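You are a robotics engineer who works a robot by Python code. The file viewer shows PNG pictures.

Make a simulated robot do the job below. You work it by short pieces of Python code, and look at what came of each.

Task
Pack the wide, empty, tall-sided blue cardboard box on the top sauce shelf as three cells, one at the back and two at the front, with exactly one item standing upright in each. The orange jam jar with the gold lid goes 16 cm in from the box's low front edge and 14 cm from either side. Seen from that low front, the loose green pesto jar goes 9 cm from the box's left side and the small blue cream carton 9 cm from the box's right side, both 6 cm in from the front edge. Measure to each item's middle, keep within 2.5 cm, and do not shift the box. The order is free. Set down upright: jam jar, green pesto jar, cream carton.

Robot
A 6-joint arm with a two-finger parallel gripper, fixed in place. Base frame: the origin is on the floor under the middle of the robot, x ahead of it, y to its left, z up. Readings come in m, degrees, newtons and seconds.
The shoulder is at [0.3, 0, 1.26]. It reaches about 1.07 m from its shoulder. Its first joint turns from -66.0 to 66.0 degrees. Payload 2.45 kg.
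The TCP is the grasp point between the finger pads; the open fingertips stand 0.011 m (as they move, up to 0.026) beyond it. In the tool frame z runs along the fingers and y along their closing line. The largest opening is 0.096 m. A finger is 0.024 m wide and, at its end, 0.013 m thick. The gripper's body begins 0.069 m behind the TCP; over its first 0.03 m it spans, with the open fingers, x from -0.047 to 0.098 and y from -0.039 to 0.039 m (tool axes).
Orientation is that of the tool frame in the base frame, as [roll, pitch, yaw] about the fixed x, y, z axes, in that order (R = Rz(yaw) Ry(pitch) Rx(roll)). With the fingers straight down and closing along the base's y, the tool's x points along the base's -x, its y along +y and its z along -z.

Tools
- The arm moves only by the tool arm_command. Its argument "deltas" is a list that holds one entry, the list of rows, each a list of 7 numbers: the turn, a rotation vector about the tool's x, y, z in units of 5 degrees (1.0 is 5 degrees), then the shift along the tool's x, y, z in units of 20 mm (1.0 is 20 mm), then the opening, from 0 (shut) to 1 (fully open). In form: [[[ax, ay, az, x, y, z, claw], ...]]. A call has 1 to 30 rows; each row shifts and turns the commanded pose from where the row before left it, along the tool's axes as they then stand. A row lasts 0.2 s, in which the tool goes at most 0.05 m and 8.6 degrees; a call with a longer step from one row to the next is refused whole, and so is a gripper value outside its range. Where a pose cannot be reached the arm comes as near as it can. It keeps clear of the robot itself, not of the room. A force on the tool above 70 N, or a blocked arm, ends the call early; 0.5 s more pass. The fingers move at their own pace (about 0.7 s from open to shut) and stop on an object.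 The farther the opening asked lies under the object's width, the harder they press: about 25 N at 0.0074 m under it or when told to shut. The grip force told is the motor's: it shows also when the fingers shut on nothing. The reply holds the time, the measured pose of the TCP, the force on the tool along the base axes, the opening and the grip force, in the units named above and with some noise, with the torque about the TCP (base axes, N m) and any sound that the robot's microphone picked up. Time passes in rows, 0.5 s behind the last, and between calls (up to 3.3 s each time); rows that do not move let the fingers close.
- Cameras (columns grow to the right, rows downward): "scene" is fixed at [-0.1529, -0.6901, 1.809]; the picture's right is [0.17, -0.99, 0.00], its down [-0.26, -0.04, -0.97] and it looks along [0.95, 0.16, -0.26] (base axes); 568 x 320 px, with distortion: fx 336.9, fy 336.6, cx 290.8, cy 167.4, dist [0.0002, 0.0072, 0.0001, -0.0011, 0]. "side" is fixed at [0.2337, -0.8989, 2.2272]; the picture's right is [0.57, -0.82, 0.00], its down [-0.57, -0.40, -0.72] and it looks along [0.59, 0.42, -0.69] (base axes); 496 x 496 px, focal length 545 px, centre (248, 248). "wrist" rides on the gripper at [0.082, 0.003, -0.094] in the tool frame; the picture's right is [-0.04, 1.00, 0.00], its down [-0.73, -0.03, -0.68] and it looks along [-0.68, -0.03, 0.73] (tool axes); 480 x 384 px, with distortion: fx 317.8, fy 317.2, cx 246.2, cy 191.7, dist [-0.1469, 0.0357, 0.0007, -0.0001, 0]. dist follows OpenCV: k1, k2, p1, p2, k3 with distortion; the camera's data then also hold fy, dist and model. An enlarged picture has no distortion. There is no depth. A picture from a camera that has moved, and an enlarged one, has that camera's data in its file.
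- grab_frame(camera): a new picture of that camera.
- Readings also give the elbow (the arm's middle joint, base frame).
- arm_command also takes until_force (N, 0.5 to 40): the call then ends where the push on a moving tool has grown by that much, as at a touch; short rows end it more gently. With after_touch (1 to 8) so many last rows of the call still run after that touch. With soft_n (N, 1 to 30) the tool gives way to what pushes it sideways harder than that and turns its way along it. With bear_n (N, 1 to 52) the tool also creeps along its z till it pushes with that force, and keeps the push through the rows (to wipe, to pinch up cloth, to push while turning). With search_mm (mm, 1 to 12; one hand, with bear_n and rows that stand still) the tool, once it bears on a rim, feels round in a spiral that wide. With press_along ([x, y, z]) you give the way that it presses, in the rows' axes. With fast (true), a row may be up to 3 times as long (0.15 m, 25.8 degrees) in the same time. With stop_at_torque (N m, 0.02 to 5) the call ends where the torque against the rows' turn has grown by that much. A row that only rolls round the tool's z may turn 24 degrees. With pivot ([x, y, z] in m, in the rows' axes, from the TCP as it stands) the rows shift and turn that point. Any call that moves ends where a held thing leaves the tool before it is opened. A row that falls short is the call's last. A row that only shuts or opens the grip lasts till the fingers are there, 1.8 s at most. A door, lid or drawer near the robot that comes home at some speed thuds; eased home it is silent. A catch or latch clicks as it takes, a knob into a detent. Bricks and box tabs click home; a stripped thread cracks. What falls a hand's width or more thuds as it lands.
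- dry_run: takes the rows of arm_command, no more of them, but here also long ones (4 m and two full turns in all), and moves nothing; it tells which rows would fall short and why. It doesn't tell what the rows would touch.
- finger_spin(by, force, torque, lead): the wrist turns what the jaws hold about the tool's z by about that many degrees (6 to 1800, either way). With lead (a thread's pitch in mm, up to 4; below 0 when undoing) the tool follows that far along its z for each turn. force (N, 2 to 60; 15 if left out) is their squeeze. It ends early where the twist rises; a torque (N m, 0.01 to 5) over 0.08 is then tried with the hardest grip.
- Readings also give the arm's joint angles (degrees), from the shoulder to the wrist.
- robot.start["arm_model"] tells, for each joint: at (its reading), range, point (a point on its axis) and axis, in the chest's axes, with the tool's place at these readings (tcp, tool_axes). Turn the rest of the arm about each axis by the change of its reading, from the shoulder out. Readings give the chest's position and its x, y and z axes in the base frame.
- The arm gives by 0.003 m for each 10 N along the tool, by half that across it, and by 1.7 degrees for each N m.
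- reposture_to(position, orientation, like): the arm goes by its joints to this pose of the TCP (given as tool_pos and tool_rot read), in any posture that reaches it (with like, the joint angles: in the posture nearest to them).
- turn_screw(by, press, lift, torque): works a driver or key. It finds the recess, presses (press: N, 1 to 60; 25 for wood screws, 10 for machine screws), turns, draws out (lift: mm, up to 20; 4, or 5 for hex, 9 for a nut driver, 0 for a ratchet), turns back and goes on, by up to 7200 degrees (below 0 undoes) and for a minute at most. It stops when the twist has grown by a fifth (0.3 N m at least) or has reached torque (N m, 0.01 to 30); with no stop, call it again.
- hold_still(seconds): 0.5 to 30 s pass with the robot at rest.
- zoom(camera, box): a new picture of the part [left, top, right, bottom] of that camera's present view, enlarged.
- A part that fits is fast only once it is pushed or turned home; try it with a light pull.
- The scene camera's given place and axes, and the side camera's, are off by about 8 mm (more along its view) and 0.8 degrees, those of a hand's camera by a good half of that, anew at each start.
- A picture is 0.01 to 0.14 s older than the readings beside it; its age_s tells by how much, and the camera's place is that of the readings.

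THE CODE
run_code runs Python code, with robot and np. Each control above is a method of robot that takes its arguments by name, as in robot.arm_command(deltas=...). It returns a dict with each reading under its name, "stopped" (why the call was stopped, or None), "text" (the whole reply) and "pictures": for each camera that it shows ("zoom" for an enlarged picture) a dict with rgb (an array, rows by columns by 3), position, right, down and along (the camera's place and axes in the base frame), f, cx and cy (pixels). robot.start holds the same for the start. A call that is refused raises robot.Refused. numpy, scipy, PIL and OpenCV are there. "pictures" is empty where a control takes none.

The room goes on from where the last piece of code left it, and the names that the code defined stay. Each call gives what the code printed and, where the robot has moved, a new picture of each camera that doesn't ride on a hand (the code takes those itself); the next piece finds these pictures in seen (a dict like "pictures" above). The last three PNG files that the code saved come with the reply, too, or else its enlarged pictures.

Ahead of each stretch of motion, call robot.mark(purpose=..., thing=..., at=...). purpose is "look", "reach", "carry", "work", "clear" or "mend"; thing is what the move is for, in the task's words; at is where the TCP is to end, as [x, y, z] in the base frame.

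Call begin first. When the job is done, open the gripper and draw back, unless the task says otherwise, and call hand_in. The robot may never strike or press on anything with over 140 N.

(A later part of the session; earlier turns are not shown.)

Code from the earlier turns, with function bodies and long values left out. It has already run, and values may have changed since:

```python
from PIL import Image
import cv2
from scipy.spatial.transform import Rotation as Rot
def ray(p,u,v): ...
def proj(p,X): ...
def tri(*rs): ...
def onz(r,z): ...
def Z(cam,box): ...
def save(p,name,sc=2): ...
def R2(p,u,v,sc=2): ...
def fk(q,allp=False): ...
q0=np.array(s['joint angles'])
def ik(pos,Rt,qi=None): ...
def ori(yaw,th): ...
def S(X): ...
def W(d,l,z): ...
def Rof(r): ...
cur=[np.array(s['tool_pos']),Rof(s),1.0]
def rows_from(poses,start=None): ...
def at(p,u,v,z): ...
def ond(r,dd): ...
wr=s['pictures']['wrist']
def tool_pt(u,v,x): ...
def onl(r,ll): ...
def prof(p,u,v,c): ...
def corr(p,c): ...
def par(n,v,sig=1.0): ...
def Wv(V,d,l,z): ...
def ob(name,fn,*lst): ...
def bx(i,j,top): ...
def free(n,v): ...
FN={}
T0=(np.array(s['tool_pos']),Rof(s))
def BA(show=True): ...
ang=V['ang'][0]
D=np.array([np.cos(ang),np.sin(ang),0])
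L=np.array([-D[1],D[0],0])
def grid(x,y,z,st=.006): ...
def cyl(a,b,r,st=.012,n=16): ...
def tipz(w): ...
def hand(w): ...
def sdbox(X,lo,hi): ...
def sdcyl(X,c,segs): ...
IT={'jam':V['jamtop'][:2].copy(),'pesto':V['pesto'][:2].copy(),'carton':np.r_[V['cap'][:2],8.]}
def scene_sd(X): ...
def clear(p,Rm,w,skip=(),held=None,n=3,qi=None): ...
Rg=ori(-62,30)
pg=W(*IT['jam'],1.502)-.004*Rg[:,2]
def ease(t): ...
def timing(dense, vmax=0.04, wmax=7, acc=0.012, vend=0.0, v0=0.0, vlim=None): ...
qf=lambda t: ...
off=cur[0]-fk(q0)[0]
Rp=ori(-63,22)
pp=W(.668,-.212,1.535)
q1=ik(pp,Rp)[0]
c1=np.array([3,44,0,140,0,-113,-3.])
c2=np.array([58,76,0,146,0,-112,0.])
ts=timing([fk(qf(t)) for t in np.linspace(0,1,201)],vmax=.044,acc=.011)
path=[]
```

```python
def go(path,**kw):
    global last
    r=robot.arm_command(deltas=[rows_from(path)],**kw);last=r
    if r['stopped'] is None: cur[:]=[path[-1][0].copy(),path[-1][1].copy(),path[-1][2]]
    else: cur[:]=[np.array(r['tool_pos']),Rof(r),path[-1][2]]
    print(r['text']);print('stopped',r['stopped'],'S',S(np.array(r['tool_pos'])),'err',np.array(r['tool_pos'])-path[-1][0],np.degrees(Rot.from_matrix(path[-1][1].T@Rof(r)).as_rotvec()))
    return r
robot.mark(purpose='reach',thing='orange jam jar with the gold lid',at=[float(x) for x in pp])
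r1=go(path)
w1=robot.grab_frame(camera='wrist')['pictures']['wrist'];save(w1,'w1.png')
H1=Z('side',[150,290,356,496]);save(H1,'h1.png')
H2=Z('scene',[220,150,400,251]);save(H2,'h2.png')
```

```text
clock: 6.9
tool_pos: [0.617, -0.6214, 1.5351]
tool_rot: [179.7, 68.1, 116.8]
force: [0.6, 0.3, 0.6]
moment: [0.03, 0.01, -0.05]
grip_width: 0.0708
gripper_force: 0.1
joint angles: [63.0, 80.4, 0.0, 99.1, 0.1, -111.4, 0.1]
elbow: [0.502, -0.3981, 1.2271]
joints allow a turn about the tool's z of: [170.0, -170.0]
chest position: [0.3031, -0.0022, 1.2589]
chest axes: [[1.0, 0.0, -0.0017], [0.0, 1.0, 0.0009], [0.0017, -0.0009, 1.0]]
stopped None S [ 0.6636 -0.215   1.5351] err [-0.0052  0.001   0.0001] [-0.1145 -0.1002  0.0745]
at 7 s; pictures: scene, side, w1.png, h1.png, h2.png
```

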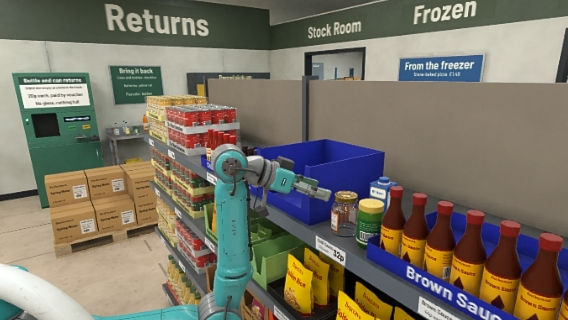

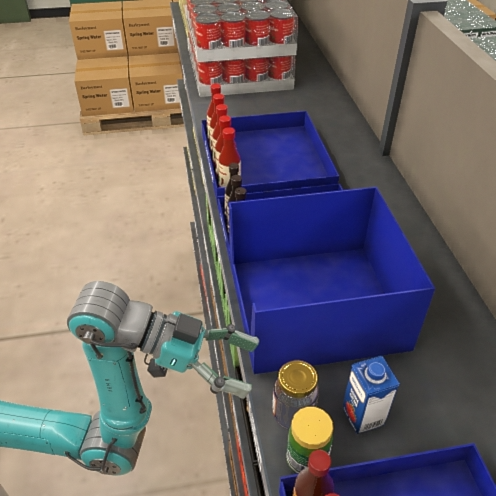

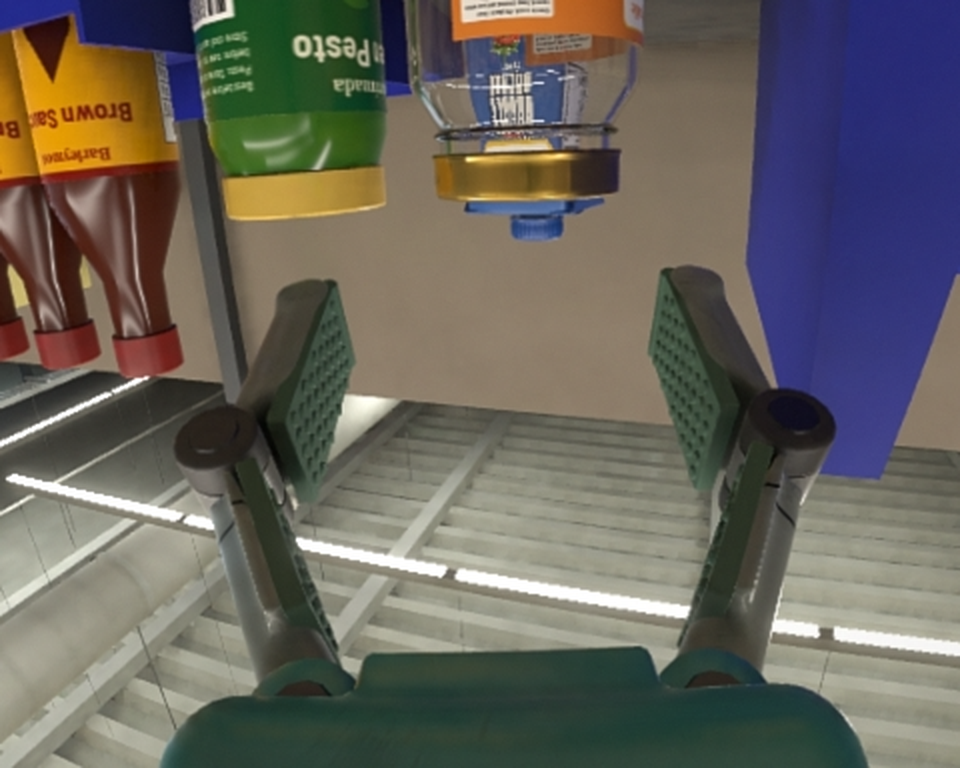

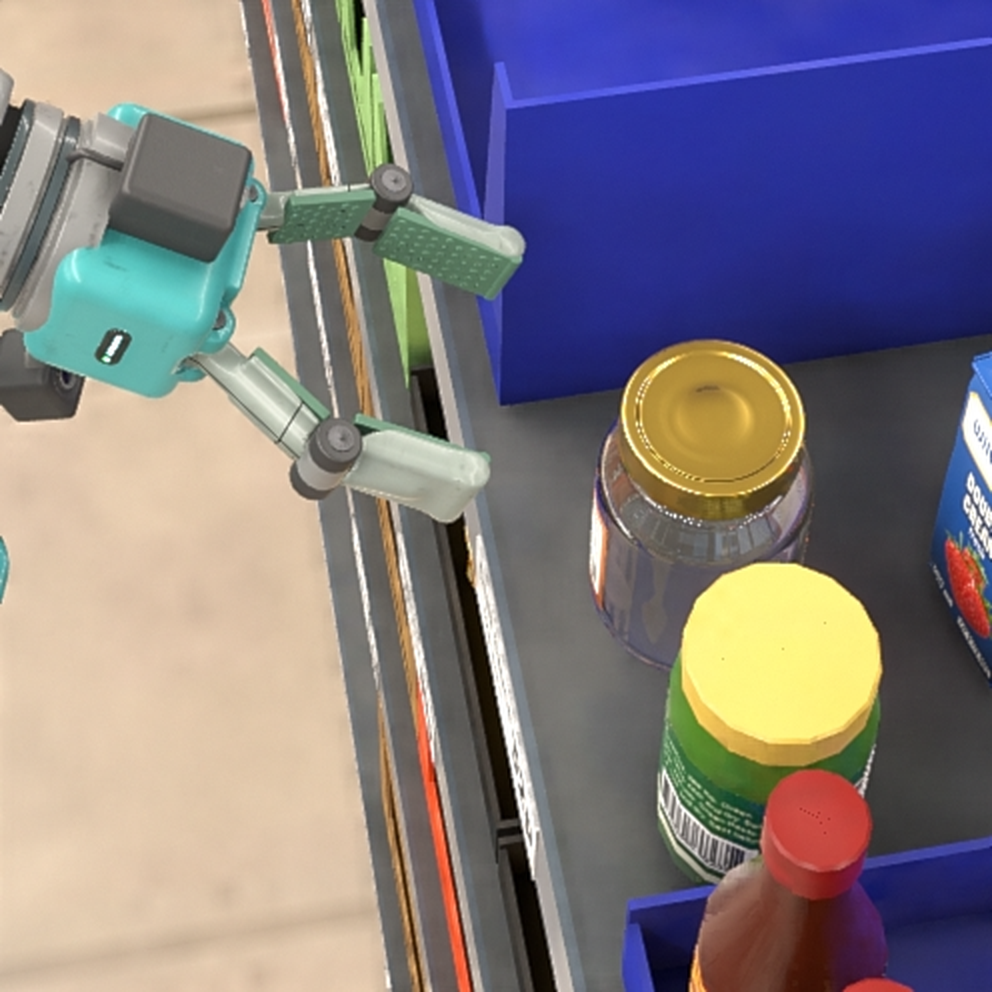

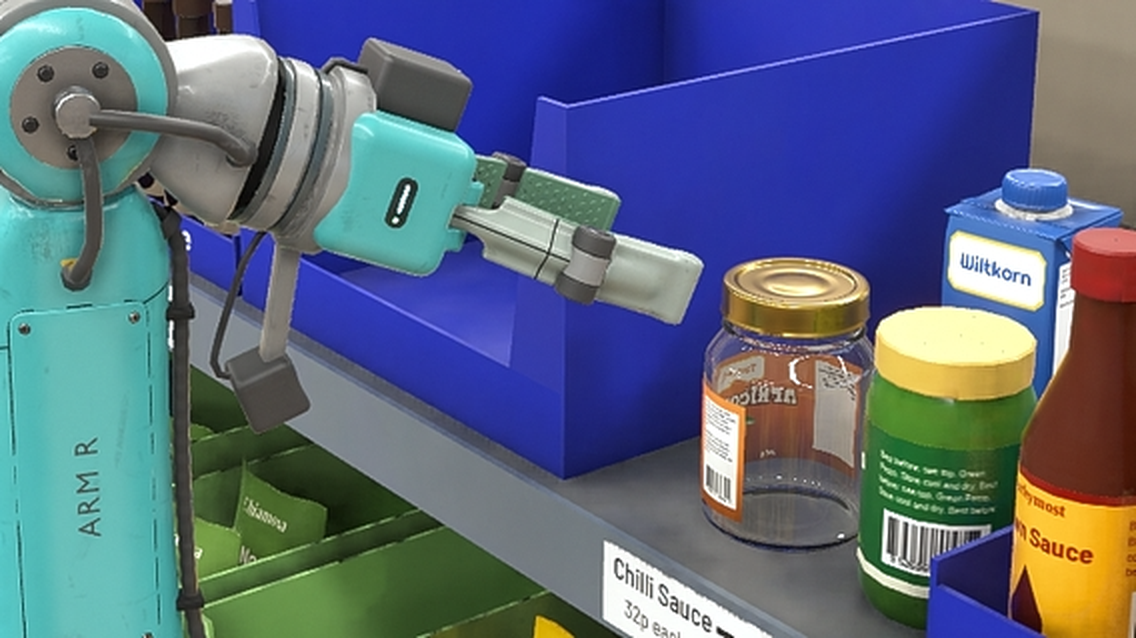

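```python
CH=np.array(r1['chest position']);CA=np.array(r1['chest axes']).T
T1=(np.array(r1['tool_pos']),Rof(r1));qq=np.array(r1['joint angles']);pf,Rf,J1=fk(qq,True);print(pf-T1[0],np.degrees(Rot.from_matrix(Rf.T@T1[1]).as_rotvec()))
for T,w_ in ((T0,wr),(T1,w1)): print(T[1].T@(w_['position']-T[0]),T[1].T@w_['along'],T[1].T@w_['right'])
par('kn1',[.0435,-.033],.004)
def kn(T,n,sx,sy): return lambda V:T[0]+T[1]@np.array([sx*V['kn'][0],sy*V[n][0],V[n][1]])
ob('k1',kn(T1,'kn1',1,-1),('wrist',w1,212,435));ob('k2',kn(T1,'kn1',1,1),('wrist',w1,793,413))
ob('k3',kn(T1,'kn1',-1,-1),('side',H1,337,440),('scene',H2,595,233));ob('k4',kn(T1,'kn1',-1,1),('side',H1,392,182),('scene',H2,510,157))
ob('led1',lambda V:T1[0]+T1[1]@np.array([0,-V['led'][0],V['led'][1]]),('side',H1,113,347,1.5),('scene',H2,402,202,1.5))
ob('hub1',lambda V:T1[0]+T1[1]@np.array([0,-V['hub'][0],-V['hub'][1]]),('scene',H2,75,116,1.5))
ob('FRtab',FN['FRtab'],('wrist',w1,883,478,1.5));ob('BRtop',FN['BRtop'],('wrist',w1,746,262,1.5))
ob('jamtop',FN['jamtop'],('wrist',w1,528,196,2));ob('pesto',FN['pesto'],('wrist',w1,307,212,2));ob('cap',FN['cap'],('wrist',w1,537,238,1.5));ob('bottle1',FN['bottle1'],('wrist',w1,153,369,2))
V=BA();print(np.degrees(V['ang']))
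```

```text
[-0.0004 -0.0009  0.0024] [-0.0012 -0.0287 -0.0307]
[ 0.083   0.0042 -0.0944] [-0.6789 -0.0283  0.7336] [-0.0416  0.9991  0.0001]
[ 0.0794  0.0045 -0.0934] [-0.6788 -0.0294  0.7338] [-0.0404  0.9993  0.0026]
side [-0.0011  0.0057 -0.0003  0.008   0.0051 -0.0006] +- [0.0022 0.0017 0.0044 0.0013 0.0015 0.0022]
scene [-0.0018  0.0064 -0.0058 -0.0058  0.0039  0.0082] +- [0.0023 0.0012 0.0037 0.0012 0.0021 0.0017]
wrist [-0.0027 -0.0003 -0.0097  0.0032  0.0014  0.0061] +- [0.0006 0.0011 0.0013 0.0046 0.0044 0.0028]
ang [-0.7887] +- [0.003]
box [ 0.6976  0.9949 -0.1458  0.1321  1.5702] +- [0.0014 0.0026 0.0025 0.0032 0.001 ]
zs [1.4015] +- [0.0014]
FRtab [ 0.6974 -0.1264  1.5702] +- [0.0015 0.0023 0.0008]
jamtop [ 0.75   -0.2298  1.5075] +- [0.0017 0.0024 0.0011]
cap [ 0.8618 -0.2568  1.5369] +- [0.0022 0.0026 0.0012]
cFL [ 0.8332 -0.2332  1.5222] +- [0.0022 0.0027 0.0013]
cBR [ 0.8903 -0.2808  1.5235] +- [0.0025 0.0027 0.0014]
pesto [ 0.7497 -0.3153  1.5102] +- [0.0017 0.0024 0.0011]
bottle1 [ 0.7324 -0.3945  1.5728] +- [0.0017 0.0025 0.001 ]
post [1.1624 0.4726 1.7984 1.2418] +- [0.0034 0.0044 0.0018 0.0038]
pan [1.1827 1.7785 0.1367 1.7201] +- [0.0035 0.0018 0.0033 0.0147]
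end [0.6811 1.7213 1.0565 0.6891 0.3   ] +- [0.0042 0.0136 0.0074 0.0097 1.    ]
hub [0.0479 0.2228] +- [0.0018 0.0013]
ehub [0.0644] +- [0.0037]
kn [ 0.0132  0.0626 -0.038 ] +- [0.0006 0.0007 0.0014]
led [ 0.0358 -0.0998] +- [0.001  0.0014]
kn1 [ 0.0478 -0.0305] +- [0.0005 0.0014]
res k4 side [-1.5117  0.1343]
[-45.1905]
at 7 s; pictures: none, as the robot has not moved
```

```python
g_=robot.grab_frame(camera='wrist');print({k:v for k,v in g_.items() if k!='pictures'})
CAMP=np.array([.082,.003,-.094]);CAMR=Rot.from_matrix(np.stack([[-.041,.9992,.0013],np.cross([-.6788,-.0289,.7337],[-.041,.9992,.0013]),[-.6788,-.0289,.7337]],1)).as_matrix()
def meas(n=8,pr=False):
    ws=[robot.grab_frame(camera='wrist')['pictures']['wrist'] for i in range(n)]
    ps=np.array([w['position'] for w in ws]);Rc=Rot.from_matrix([np.stack([w['right'],w['down'],w['along']],1) for w in ws]).mean().as_matrix()
    if pr: print(ps)
    Rt=Rc@CAMR.T;w=dict(ws[-1]);w['position']=ps.mean(0);w['right'],w['down'],w['along']=Rc.T
    return ps.mean(0)-Rt@CAMP,Rt,w
pm,Rm_,w1b=meas(pr=True);print(pm,pm-T1[0],pm-pp,pm-pf,np.degrees(Rot.from_matrix(Rp.T@Rm_).as_rotvec()))
```

```text
{'stopped': None, 'text': 'taken', 'taken': ''}
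[[ 0.5681 -0.5158  1.4963]
 [ 0.5681 -0.5158  1.4963]
 [ 0.5681 -0.5158  1.4963]
 [ 0.5681 -0.5158  1.4963]
 [ 0.5681 -0.5158  1.4963]
 [ 0.5681 -0.5158  1.4963]
 [ 0.5681 -0.5158  1.4963]
 [ 0.5681 -0.5158  1.4963]]
[ 0.6189 -0.6221  1.5373] [ 0.0019 -0.0007  0.0022] [-0.0033  0.0002  0.0023] [ 0.0023  0.0002 -0.0002] [-0.0435 -0.094   0.0394]
at 7 s; pictures: none, as the robot has not moved
```

```python
T1[0][:]=(T1[0]+pm)/2;T0[0][:]=[1.021,-.061,.8839]
for T,w_ in ((T0,wr),(T1,w1)):
    w_['position']=T[0]+T[1]@CAMP;w_['right'],w_['down'],w_['along']=(T[1]@CAMR).T
par('kn',[.015,.059,-.041],.004);par('kn1',[.046,-.033],.006)
V=BA()
def upd():
    global ang,D,L
    ang=V['ang'][0];D=np.array([np.cos(ang),np.sin(ang),0]);L=np.array([-D[1],D[0],0])
upd();IT.update({'jam':V['jamtop'][:2].copy(),'pesto':V['pesto'][:2].copy(),'carton':np.r_[V['cap'][:2],8.]})
print('jam in tool',T1[1].T@(W(*V['jamtop'])-T1[0]))
def circ(c,r,z,n=48): a=np.linspace(0,2*np.pi,n);return np.array([W(c[0]+r*np.cos(t),c[1]+r*np.sin(t),z) for t in a])
def fingers(p,Rm,w):
    t=tipz(w);o=[]
    for sg in (1,-1):
        for y in (w/2,w/2+.013): o.append(p+np.array([[-.012,sg*y,t-.042],[-.012,sg*y,t],[.012,sg*y,t],[.012,sg*y,t-.042],[-.012,sg*y,t-.042]])@Rm.T)
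    return o
def overlay(p,cam,groups,name):
    im=np.array(Image.fromarray(p['rgb']).resize((p['rgb'].shape[1]*2,p['rgb'].shape[0]*2),Image.LANCZOS));q=corr(p,V[cam])
    for col,ls in groups:
        for l in ls: cv2.polylines(im,[np.round(((proj(q,l)+.5)*2-.5)*8).astype(np.int32)],False,col,1,cv2.LINE_AA,3)
    Image.fromarray(im).save(name)
jt=V['jamtop'];pt=V['pesto']
model=[circ(jt,.0295,jt[2]-.001),circ(jt,.0295,jt[2]-.015),circ(jt,.036,jt[2]-.04),circ(pt,.0292,pt[2]),circ(pt,.0292,pt[2]-.015),circ(pt,.0318,pt[2]-.03)]
Rg=ori(-63,28);pg=W(*IT['jam'],jt[2]-.005)-.004*Rg[:,2]
gr=[((255,0,0),model),((0,255,255),fingers(*T1,.0708)),((255,0,255),fingers(pg,Rg,.0708))]
overlay(w1,'wrist',gr,'w1.png');overlay(H1,'side',gr,'h1.png');overlay(H2,'scene',gr,'h2.png')
print(clear(pg,Rg,.0708,n=6))
```

```text
side [ 0.0024  0.0042 -0.0043  0.0078  0.0028 -0.0017] +- [0.0023 0.0017 0.0044 0.0013 0.0015 0.0022]
scene [ 0.0013  0.0053 -0.0089 -0.0059  0.0016  0.0081] +- [0.0024 0.0012 0.0037 0.0012 0.0021 0.0017]
wrist [-0.0014  0.0003 -0.0079  0.0032  0.002   0.0064] +- [0.0006 0.0012 0.0014 0.0045 0.0044 0.0026]
ang [-0.7867] +- [0.003]
box [ 0.6991  0.9977 -0.1469  0.1322  1.5709] +- [0.0015 0.0027 0.0025 0.0032 0.0011]
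zs [1.4014] +- [0.0015]
FRtab [ 0.6989 -0.1273  1.5708] +- [0.0016 0.0023 0.0009]
jamtop [ 0.7518 -0.2312  1.5078] +- [0.0018 0.0024 0.0011]
cap [ 0.8641 -0.2583  1.5372] +- [0.0023 0.0026 0.0012]
cFL [ 0.8354 -0.2346  1.5225] +- [0.0023 0.0027 0.0014]
cBR [ 0.8928 -0.2825  1.5238] +- [0.0026 0.0028 0.0014]
pesto [ 0.7515 -0.3171  1.5104] +- [0.0018 0.0025 0.0012]
bottle1 [ 0.7342 -0.3967  1.5734] +- [0.0018 0.0026 0.0011]
post [1.1655 0.4737 1.8    1.2454] +- [0.0035 0.0044 0.0018 0.0039]
pan [1.1861 1.7801 0.1364 1.727 ] +- [0.0036 0.0018 0.0032 0.0146]
end [0.6819 1.7287 1.0547 0.6856 0.3   ] +- [0.0042 0.0134 0.0074 0.0097 1.    ]
hub [0.0478 0.2226] +- [0.0018 0.0013]
ehub [0.0641] +- [0.0037]
kn [ 0.0129  0.0609 -0.0384] +- [0.0006 0.0007 0.0016]
led [ 0.036  -0.0991] +- [0.001  0.0015]
kn1 [ 0.0484 -0.0291] +- [0.0005 0.0016]
jam in tool [-0.0065  0.0102  0.0924]
(array([  61.8,   81.8,   83.7,   -1.1, -103.5,    0.3]), np.float64(0.0), [(3.0, 'fL', 'jam'), (3.0, 'fR', 'jam'), (4.7, 'fR', 'pesto'), (24.4, 'fL', 'boxR'), (25.0, 'body', 'boxR'), (43.1, 'flange', 'boxR')])
at 7 s; pictures: w1.png, h1.png, h2.png
```

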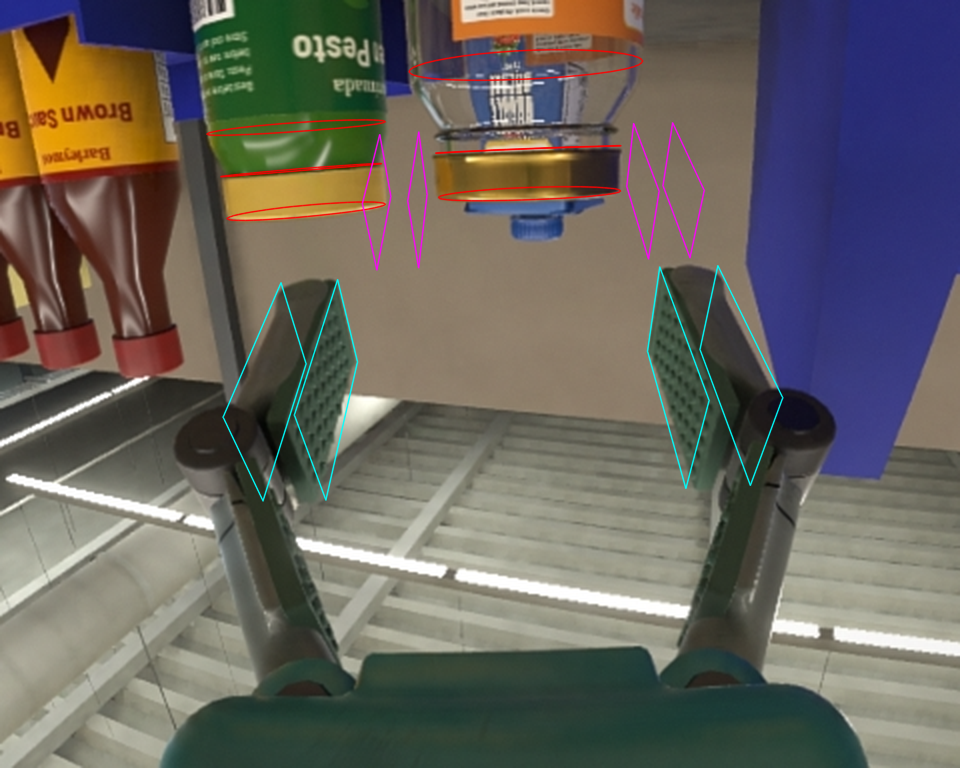

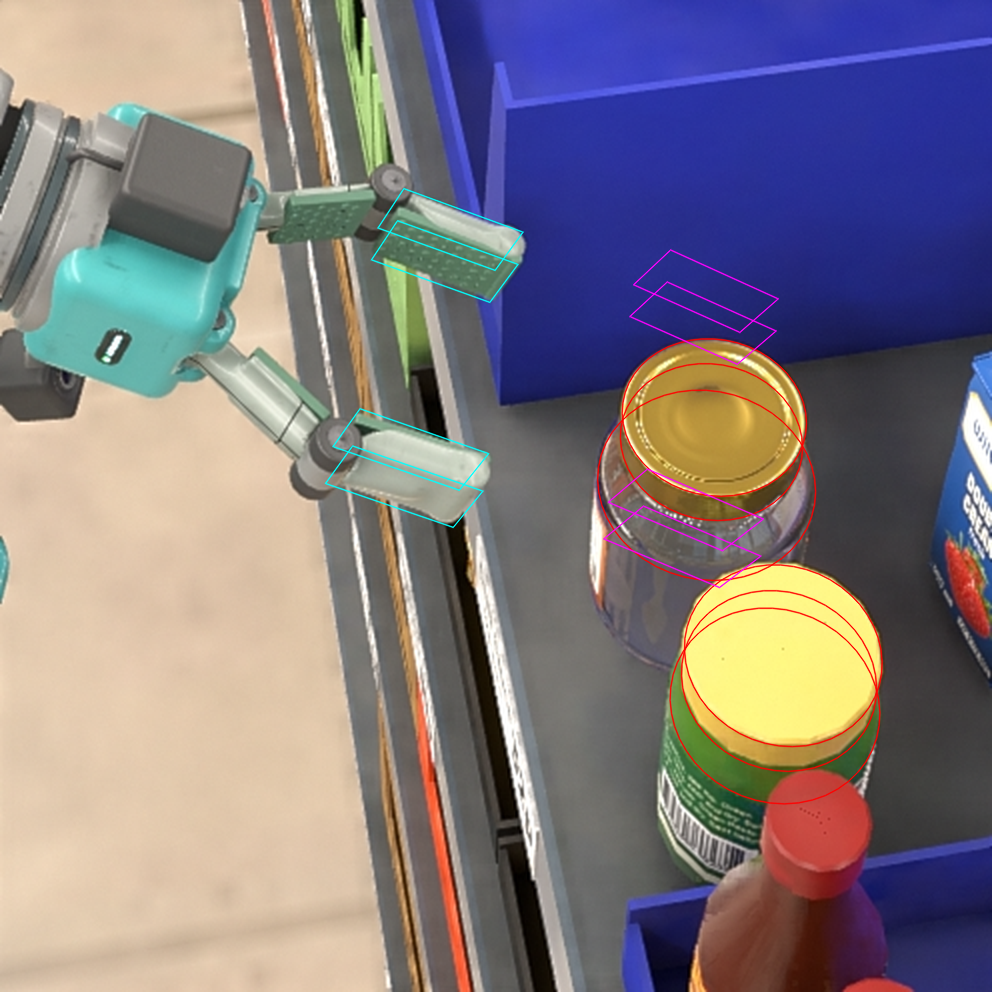

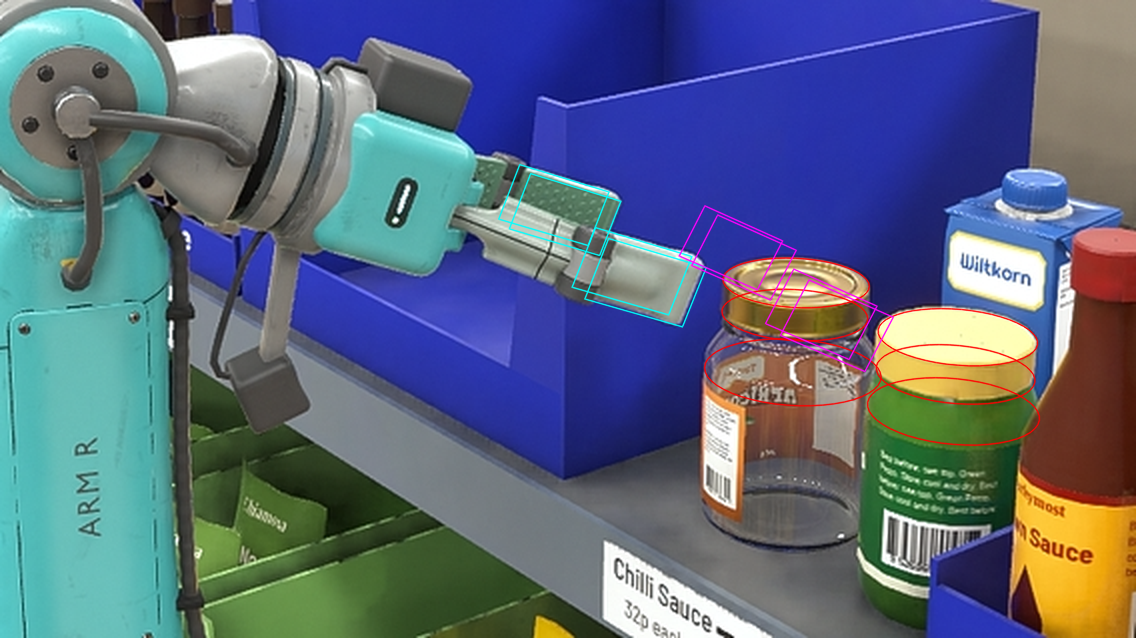

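```python
q_=corr(H2,V['scene'])
for uv in [(228,362),(252,432),(310,410),(282,348)]:
    o,d=R2(q_,*uv);o=T1[1].T@(o-T1[0]);d=T1[1].T@d;print(o+d*(-.01-o[1])/d[1])
from scipy.spatial.transform import Slerp
from scipy.interpolate import BSpline
def yt(Rm):
    z=Rm[:,2];return np.degrees(np.arctan2(z[1],z[0])),np.degrees(-np.arcsin(z[2]))
def plan(ctrl,g=None,start=None,vlim=None,**kw):
    # ctrl: control points (d,l,z,yaw,tilt) after the present pose; smooth B-spline
    st=cur if start is None else start
    y0,t0=yt(st[1]);C=np.array([np.r_[S(st[0]),y0,t0]]+[list(c) for c in ctrl]);k=min(3,len(C)-1)
    sp=BSpline(np.r_[[0]*k,np.linspace(0,1,len(C)-k+1),[1]*k],C,k);rv=Rot.from_matrix(ori(y0,t0).T@st[1]).as_rotvec()
    def f(t):
        c=sp(t);return W(*c[:3]),ori(c[3],c[4])@Rot.from_rotvec(rv*(1-t)).as_matrix()
    tt=np.linspace(0,1,301);dense=[f(t) for t in tt]
    ts=timing(dense,vlim=None if vlim is None else np.array([vlim(t,S(x[0])) for t,x in zip(tt,dense)]),**kw)
    g=st[2] if g is None else g
    return [f(t)+((g(t) if callable(g) else g),) for t in ts]
def check(path,w=None,**kw):
    q=None
    for p,Rm,g in path:
        c=clear(p,Rm,g*.096 if w is None else w,**kw);print(S(p),np.round(yt(Rm),1),c[0],'' if c[1]<1e-3 else 'ERR',c[2])
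    print(len(path),robot.dry_run(deltas=[rows_from(path[:30])])['text'])
cur[:]=[T1[0].copy(),Rm_.copy(),.071/.096]
pg=W(*IT['jam'],jt[2]-.004)-.004*Rg[:,2]
path=plan([np.r_[S(pg-.055*Rg[:,2]),-63,26],np.r_[S(pg-.03*Rg[:,2]),-63,28],np.r_[S(pg),-63,28]],vmax=.018,acc=.005)
check(path)
robot.mark(purpose='reach',thing='orange jam jar with the gold lid',at=[float(x) for x in pg])
r2=go(path)
def look(a=[230,330,396,496],b=[270,160,420,244]):
    global w2,Ha,Hb,pm,Rm_
    pm,Rm_,w2=meas(1);Ha=Z('side',a);Hb=Z('scene',b);save(w2,'w.png');save(Ha,'ha.png');save(Hb,'hb.png');print('cam-derived',S(pm),pm-cur[0])
look()
```

```text
[ 0.0803 -0.01   -0.1311]
[ 0.1042 -0.01   -0.1128]
[ 0.0905 -0.01   -0.0942]
[ 0.0701 -0.01   -0.1132]
[ 0.6671 -0.2141  1.5359] [-63.   22.2] [  62.7   80.3   98.8   -0.3 -111.2    0. ]  [(25.2, 'fL', 'boxR'), (49.0, 'fL', 'jam'), (57.1, 'fR', 'jam')]
[ 0.674  -0.2144  1.5349] [-63.   22.9] [  62.5   80.7   97.3   -0.5 -110.9    0. ]  [(23.5, 'fL', 'boxR'), (43.5, 'fL', 'jam'), (50.6, 'fR', 'jam')]
[ 0.6853 -0.2153  1.5326] [-63.   24.1] [  62.2   81.2   95.    -0.7 -110.2    0. ]  [(20.8, 'fL', 'boxR'), (34.5, 'fL', 'jam'), (40.0, 'fR', 'jam')]
[ 0.7007 -0.2174  1.5283] [-63.   25.6] [  62.    81.8   91.8   -1.  -109.1    0.1]  [(16.9, 'fL', 'boxR'), (22.7, 'fL', 'jam'), (26.0, 'fR', 'jam')]
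[ 0.7166 -0.2207  1.5222] [-63.   26.9] [  61.8   82.1   88.8   -1.1 -107.7    0.2]  [(12.0, 'fL', 'jam'), (13.4, 'fR', 'jam'), (15.5, 'fL', 'boxR')]
[ 0.7307 -0.2245  1.5153] [-63.   27.7] [  61.8   82.2   86.3   -1.2 -106.1    0.2]  [(5.9, 'fL', 'jam'), (6.2, 'fR', 'jam'), (14.9, 'fR', 'pesto')]
[ 0.7406 -0.2276  1.51  ] [-63.   27.9] [  61.8   82.1   84.7   -1.1 -104.7    0.2]  [(5.5, 'fL', 'jam'), (5.5, 'fR', 'jam'), (7.7, 'fR', 'pesto')]
[ 0.7465 -0.2295  1.5067] [-63.  28.] [  61.8   82.    83.9   -1.1 -103.8    0.3]  [(4.7, 'fL', 'jam'), (4.7, 'fR', 'jam'), (5.2, 'fR', 'pesto')]
[ 0.7485 -0.2301  1.5057] [-63.  28.] [  61.8   81.9   83.6   -1.1 -103.5    0.3]  [(3.9, 'fL', 'jam'), (3.9, 'fR', 'jam'), (4.7, 'fR', 'pesto')]
9 every row is in reach
clock: 9.0
tool_pos: [0.6665, -0.6925, 1.5035]
tool_rot: [-179.8, 62.0, 117.2]
force: [0.8, 0.4, 0.5]
moment: [0.0, -0.02, -0.04]
grip_width: 0.0708
gripper_force: 0.0
joint angles: [61.9, 81.9, 0.0, 83.6, -1.0, -103.5, 0.3]
elbow: [0.5083, -0.3945, 1.2374]
joints allow a turn about the tool's z of: [170.0, -170.0]
chest position: [0.3032, -0.0023, 1.2589]
chest axes: [[1.0, 0.0, -0.0018], [0.0, 1.0, 0.001], [0.0018, -0.001, 1.0]]
stopped None S [ 0.7491 -0.2296  1.5035] err [ 0.0008 -0.0001 -0.0022] [ 0.0234 -0.0002 -0.0939]
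cam-derived [ 0.7488 -0.2287  1.504 ] [ 0.0012  0.0008 -0.0016]
at 9 s; pictures: scene, side, w.png, ha.png, hb.png
```

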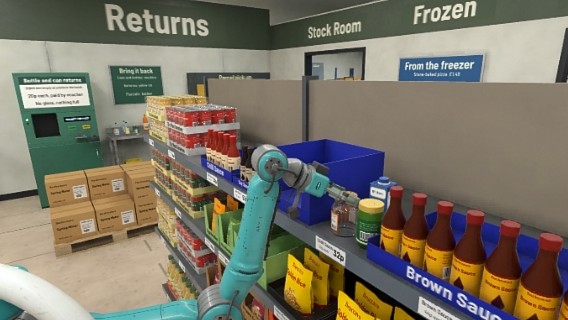

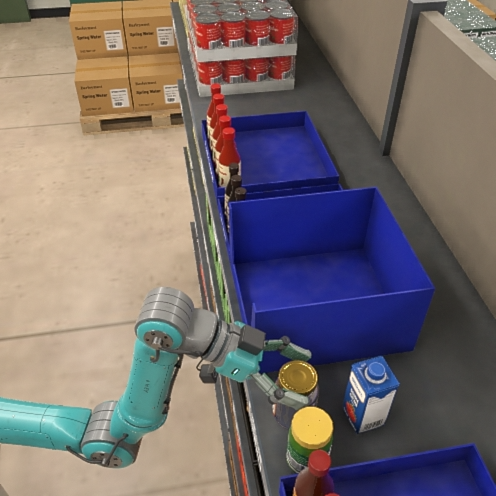

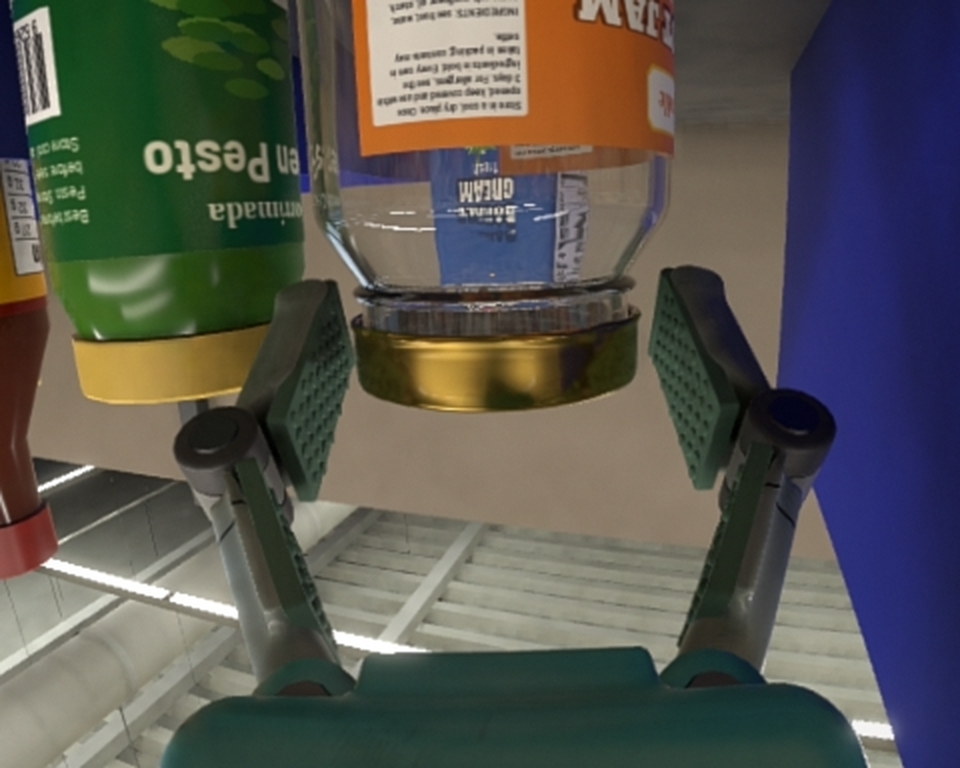

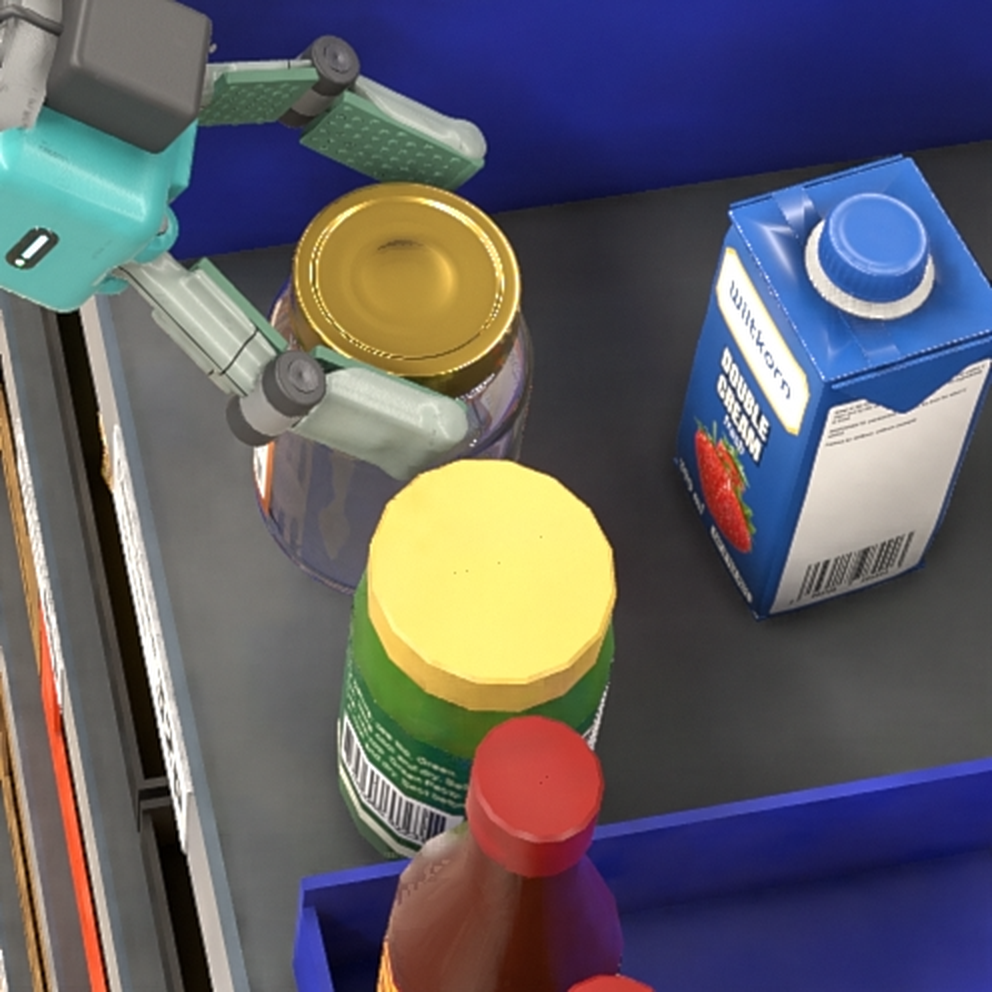

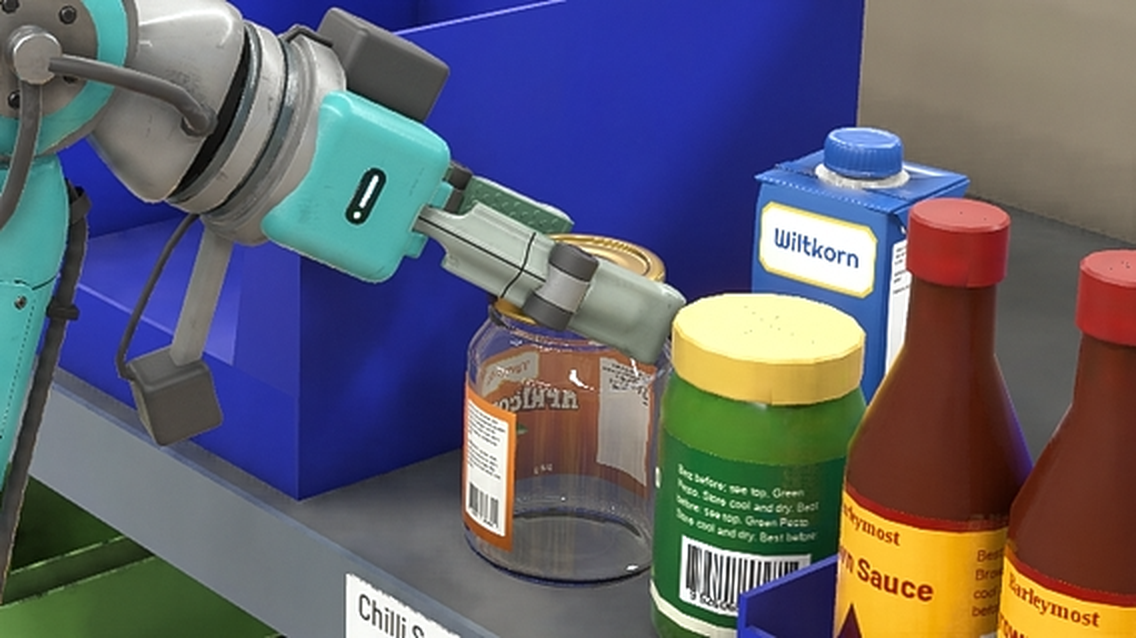

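```python
Tg=((np.array(r2['tool_pos'])+pm)/2,Rm_.copy())
r3=go([(cur[0]-.0008*cur[1][:,1],cur[1],.5)]+[(cur[0]-.0008*cur[1][:,1],cur[1],.5)]*2)
look()
_h=hand
def hand(w):
    H=_h(w);H['cam']=np.concatenate([grid((-.016,.016),(-.013,.019),(-.014,.014),.007)@Rot.from_euler('y',-43,degrees=True).as_matrix().T+[.087,0,-.111],cyl([.075,0,-.115],[.03,0,-.13],.01)]);return H
def heldjar(c,r,h):
    X=cyl(W(c[0],c[1],V['zs'][0]),W(c[0],c[1],V['zs'][0]+h),r,n=24);return (X-cur[0])@cur[1]
held=heldjar(IT['jam'],.0365,.106)
d0,d1,l0,l1,zt=V['box']
rel=cur[1].T@(W(*IT['jam'],V['zs'][0])-cur[0])
tgt=np.array([d0+.16,(l0+l1)/2]);Rt=ori(-45.5,28);pt_=W(*tgt,V['zs'][0]+.003)-Rt@rel;st=S(pt_);c0=S(cur[0]);print(st)
path=plan([(c0[0],c0[1],1.58,-63,28),(c0[0],c0[1],1.70,-62,28),(.765,-.14,1.712,-55,28),(.79,-.03,1.70,-47,28),(st[0],st[1],1.60,-45.5,28),(st[0],st[1],st[2]+.012,-45.5,28)],vmax=.036,acc=.008)
check(path,w=.059,skip=['jam',('held','shelf')],held=held)
```

```text
clock: 10.2
tool_pos: [0.6658, -0.6932, 1.5054]
tool_rot: [-179.7, 62.0, 117.2]
force: [0.1, -0.8, 0.3]
mean force: [-0.68, 0.02, 0.0]
moment: [-0.01, 0.01, -0.03]
grip_width: 0.0602
gripper_force: 25.0
joint angles: [62.0, 82.0, 0.0, 83.5, -0.9, -103.5, 0.2]
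elbow: [0.5085, -0.3938, 1.2399]
joints allow a turn about the tool's z of: [170.0, -170.0]
chest position: [0.3032, -0.0023, 1.2589]
chest axes: [[1.0, 0.0, -0.0017], [0.0, 1.0, 0.001], [0.0017, -0.001, 1.0]]
stopped None S [ 0.7491 -0.2306  1.5054] err [ 0.0009 -0.0004 -0.0003] [ 0.1234 -0.0002 -0.0939]
cam-derived [ 0.7488 -0.2295  1.5053] [ 0.0013  0.0005 -0.0004]
[ 0.8556 -0.0081  1.5087]
[ 0.7482 -0.2309  1.5096] [-63.  28.] [  61.9   82.4   83.1   -1.  -103.5    0.2]  [(9.3, 'fR', 'pesto'), (17.2, 'held', 'pesto'), (25.8, 'body', 'boxR')]
[ 0.7482 -0.2309  1.5211] [-63.  28.] [  61.9   83.9   81.7   -1.  -103.6    0.2]  [(10.6, 'fR', 'pesto'), (17.2, 'held', 'pesto'), (25.8, 'body', 'boxR')]
[ 0.7482 -0.2308  1.5404] [-63.  28.] [  61.9   86.4   79.2   -1.  -103.5    0.2]  [(16.0, 'fR', 'pesto'), (17.3, 'held', 'pesto'), (25.8, 'body', 'boxR')]
[ 0.7483 -0.2305  1.5674] [-62.9  28. ] [  61.9   89.9   75.4   -0.9 -103.3    0.2]  [(17.6, 'held', 'pesto'), (26.0, 'body', 'boxR'), (31.1, 'fL', 'boxR')]
[ 0.7485 -0.2292  1.6014] [-62.6  28. ] [  61.8   94.5   70.1   -0.7 -102.6    0.2]  [(19.5, 'held', 'pesto'), (40.7, 'body', 'boxR'), (42.8, 'fL', 'boxR')]
[ 0.7492 -0.2256  1.6365] [-62.1  28. ] [  61.6   99.6   63.8   -0.5 -101.4    0.1]  [(33.3, 'held', 'pesto'), (42.5, 'held', 'boxR'), (46.2, 'held', 'carton')]
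[ 0.7509 -0.2164  1.6705] [-61.1  28. ] [ 61.  104.8  56.9  -0.1 -99.6  -0. ]  [(33.2, 'held', 'boxR'), (62.0, 'held', 'carton'), (65.6, 'held', 'pesto')]
[ 0.7551 -0.194   1.6968] [-59.2  28. ] [ 59.5 109.1  50.7   0.2 -97.9  -0.1]  [(24.2, 'held', 'boxR'), (84.8, 'held', 'carton'), (100.2, 'held', 'pesto')]
[ 0.7614 -0.161   1.7069] [-56.7  28. ] [ 57.  110.9  48.3   0.3 -97.1  -0.2]  [(31.8, 'held', 'boxR'), (102.5, 'held', 'carton'), (112.7, 'cam', 'boxR')]
[ 0.7686 -0.1264  1.7079] [-54.1  28. ] [ 54.4 111.1  47.8   0.3 -96.9  -0.2]  [(32.8, 'held', 'boxR'), (113.3, 'cam', 'boxR'), (117.3, 'fR', 'boxR')]
[ 0.7772 -0.0924  1.7041] [-51.6  28. ] [ 51.8 110.8  47.7   0.2 -96.4  -0.1]  [(32.4, 'held', 'boxR'), (111.3, 'cam', 'boxR'), (113.3, 'fR', 'boxR')]
[ 0.7896 -0.0616  1.6925] [-49.3  28. ] [ 49.5 109.5  48.1   0.1 -95.6  -0.1]  [(48.6, 'held', 'boxR'), (108.3, 'cam', 'boxR'), (108.4, 'fR', 'boxR')]
[ 0.8062 -0.0386  1.6717] [-47.7  28. ] [ 47.7 107.2  49.1   0.  -94.3  -0.1]  [(68.4, 'held', 'boxR'), (101.4, 'fR', 'boxR'), (102.7, 'cam', 'boxR')]
[ 0.8237 -0.0243  1.6447] [-46.6  28. ] [ 46.7 104.2  50.7  -0.  -92.9  -0.1]  [(82.9, 'held', 'boxR'), (92.9, 'fR', 'boxR'), (97.9, 'cam', 'boxR')]
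[ 0.8385 -0.0156  1.6139] [-46.  28.] [ 46.  100.5  53.3  -0.  -91.9  -0.1]  [(87.6, 'fR', 'boxR'), (91.6, 'held', 'boxR'), (97.8, 'body', 'boxR')]
[ 0.8486 -0.0109  1.5817] [-45.7  28. ] [ 45.7  96.5  56.9  -0.  -91.4  -0.1]  [(87.6, 'body', 'boxR'), (89.2, 'fR', 'boxR'), (91.5, 'body', 'boxL')]
[ 0.8534 -0.0089  1.5553] [-45.6  28. ] [ 45.6  93.1  60.3  -0.  -91.4  -0.1]  [(70.1, 'cam', 'lip'), (82.3, 'body', 'boxR'), (83.5, 'body', 'boxL')]
[ 0.8552 -0.0083  1.5361] [-45.5  28. ] [ 45.5  90.6  63.   -0.  -91.5  -0.1]  [(51.0, 'cam', 'lip'), (80.5, 'body', 'boxR'), (80.6, 'body', 'boxL')]
[ 0.8556 -0.0081  1.5246] [-45.5  28. ] [ 45.5  89.   64.6  -0.  -91.6  -0.1]  [(39.6, 'cam', 'lip'), (77.3, 'fore', 'shelf'), (78.4, 'body', 'boxL')]
[ 0.8556 -0.0081  1.5207] [-45.5  28. ] [ 45.5  88.5  65.2  -0.  -91.7  -0.1]  [(35.7, 'cam', 'lip'), (75.4, 'cam', 'shelf'), (75.4, 'fore', 'shelf')]
20 every row is in reach
at 10 s; pictures: scene, side, w.png, ha.png, hb.png
```

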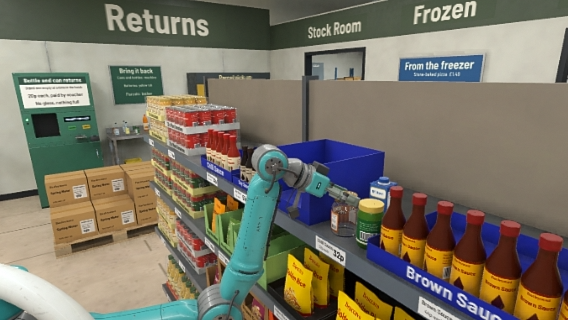

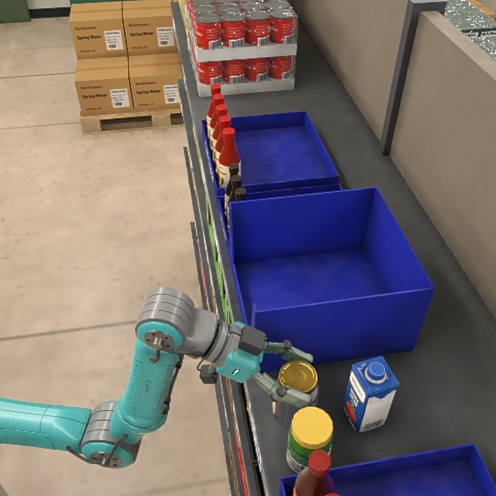

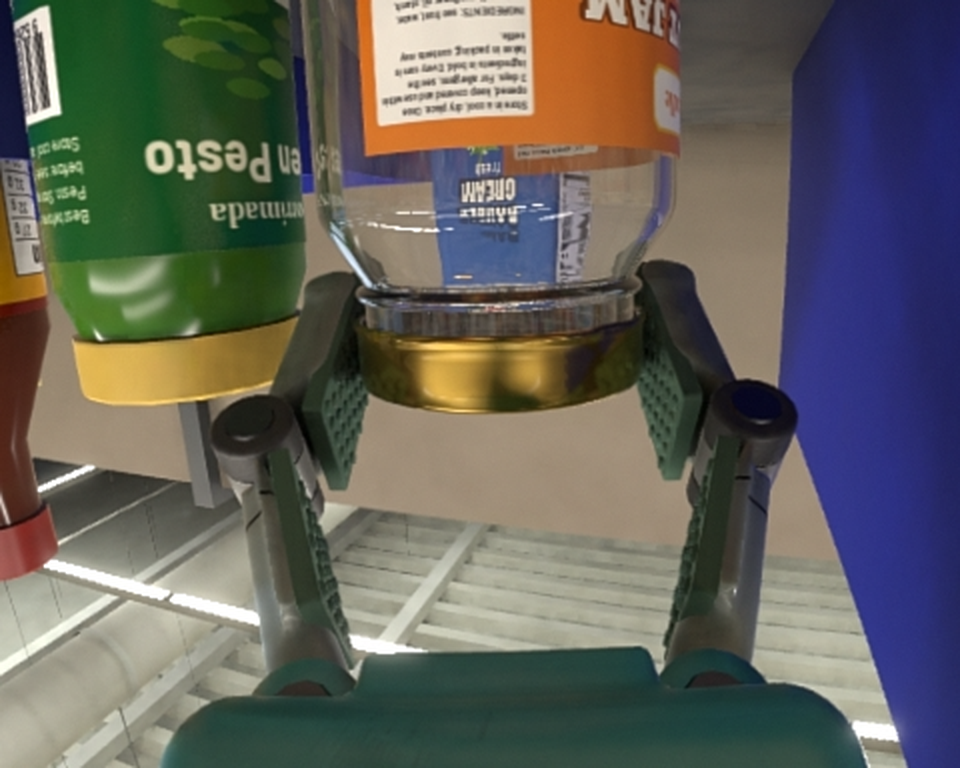

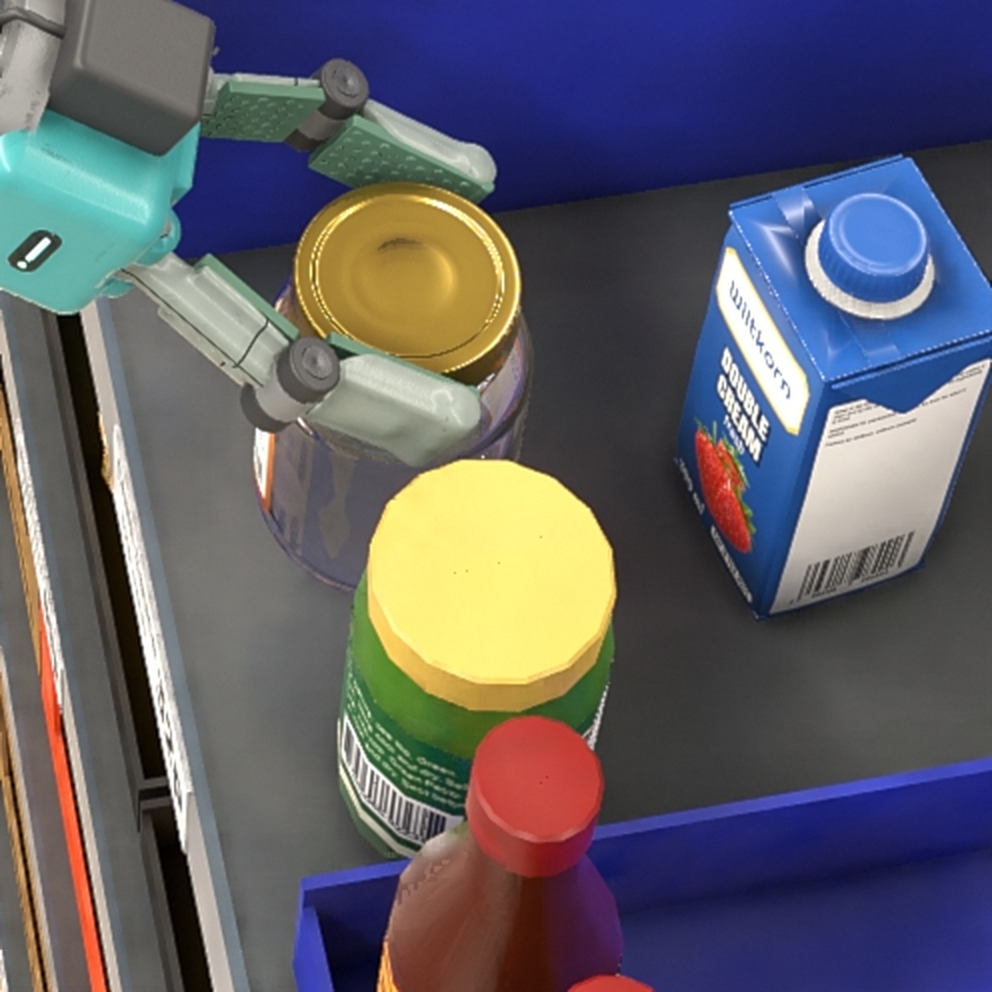

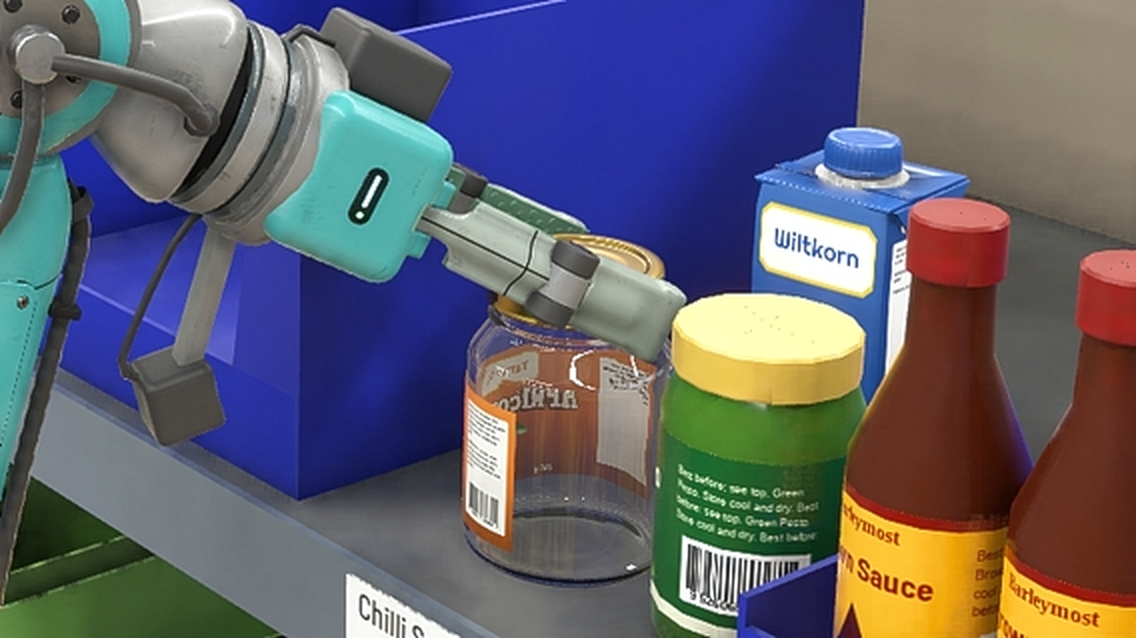

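```python
robot.mark(purpose='carry',thing='orange jam jar with the gold lid',at=[float(x) for x in pt_])
wg=w2
r4=go(path[:2])
look()
print(np.abs(w2['rgb'][5:70,190:330].astype(float)-wg['rgb'][5:70,190:330]).mean())
```

```text
clock: 11.0
tool_pos: [0.6666, -0.6921, 1.5198]
tool_rot: [-179.7, 61.8, 117.2]
force: [-0.4, 0.6, -1.3]
moment: [0.01, -0.02, -0.03]
grip_width: 0.0602
gripper_force: 25.0
joint angles: [61.9, 84.0, 0.0, 81.7, -1.0, -103.8, 0.2]
elbow: [0.5076, -0.392, 1.2545]
joints allow a turn about the tool's z of: [170.0, -170.0]
chest position: [0.3033, -0.0023, 1.2589]
chest axes: [[1.0, 0.0, -0.0018], [0.0, 1.0, 0.001], [0.0018, -0.001, 1.0]]
stopped None S [ 0.7489 -0.2292  1.5198] err [ 0.0017  0.0007 -0.0013] [ 0.1302  0.1998 -0.0912]
cam-derived [ 0.7488 -0.229   1.5204] [ 0.0018  0.0009 -0.0007]
14.203150183150184
at 11 s; pictures: scene, side, w.png, ha.png, hb.png
```

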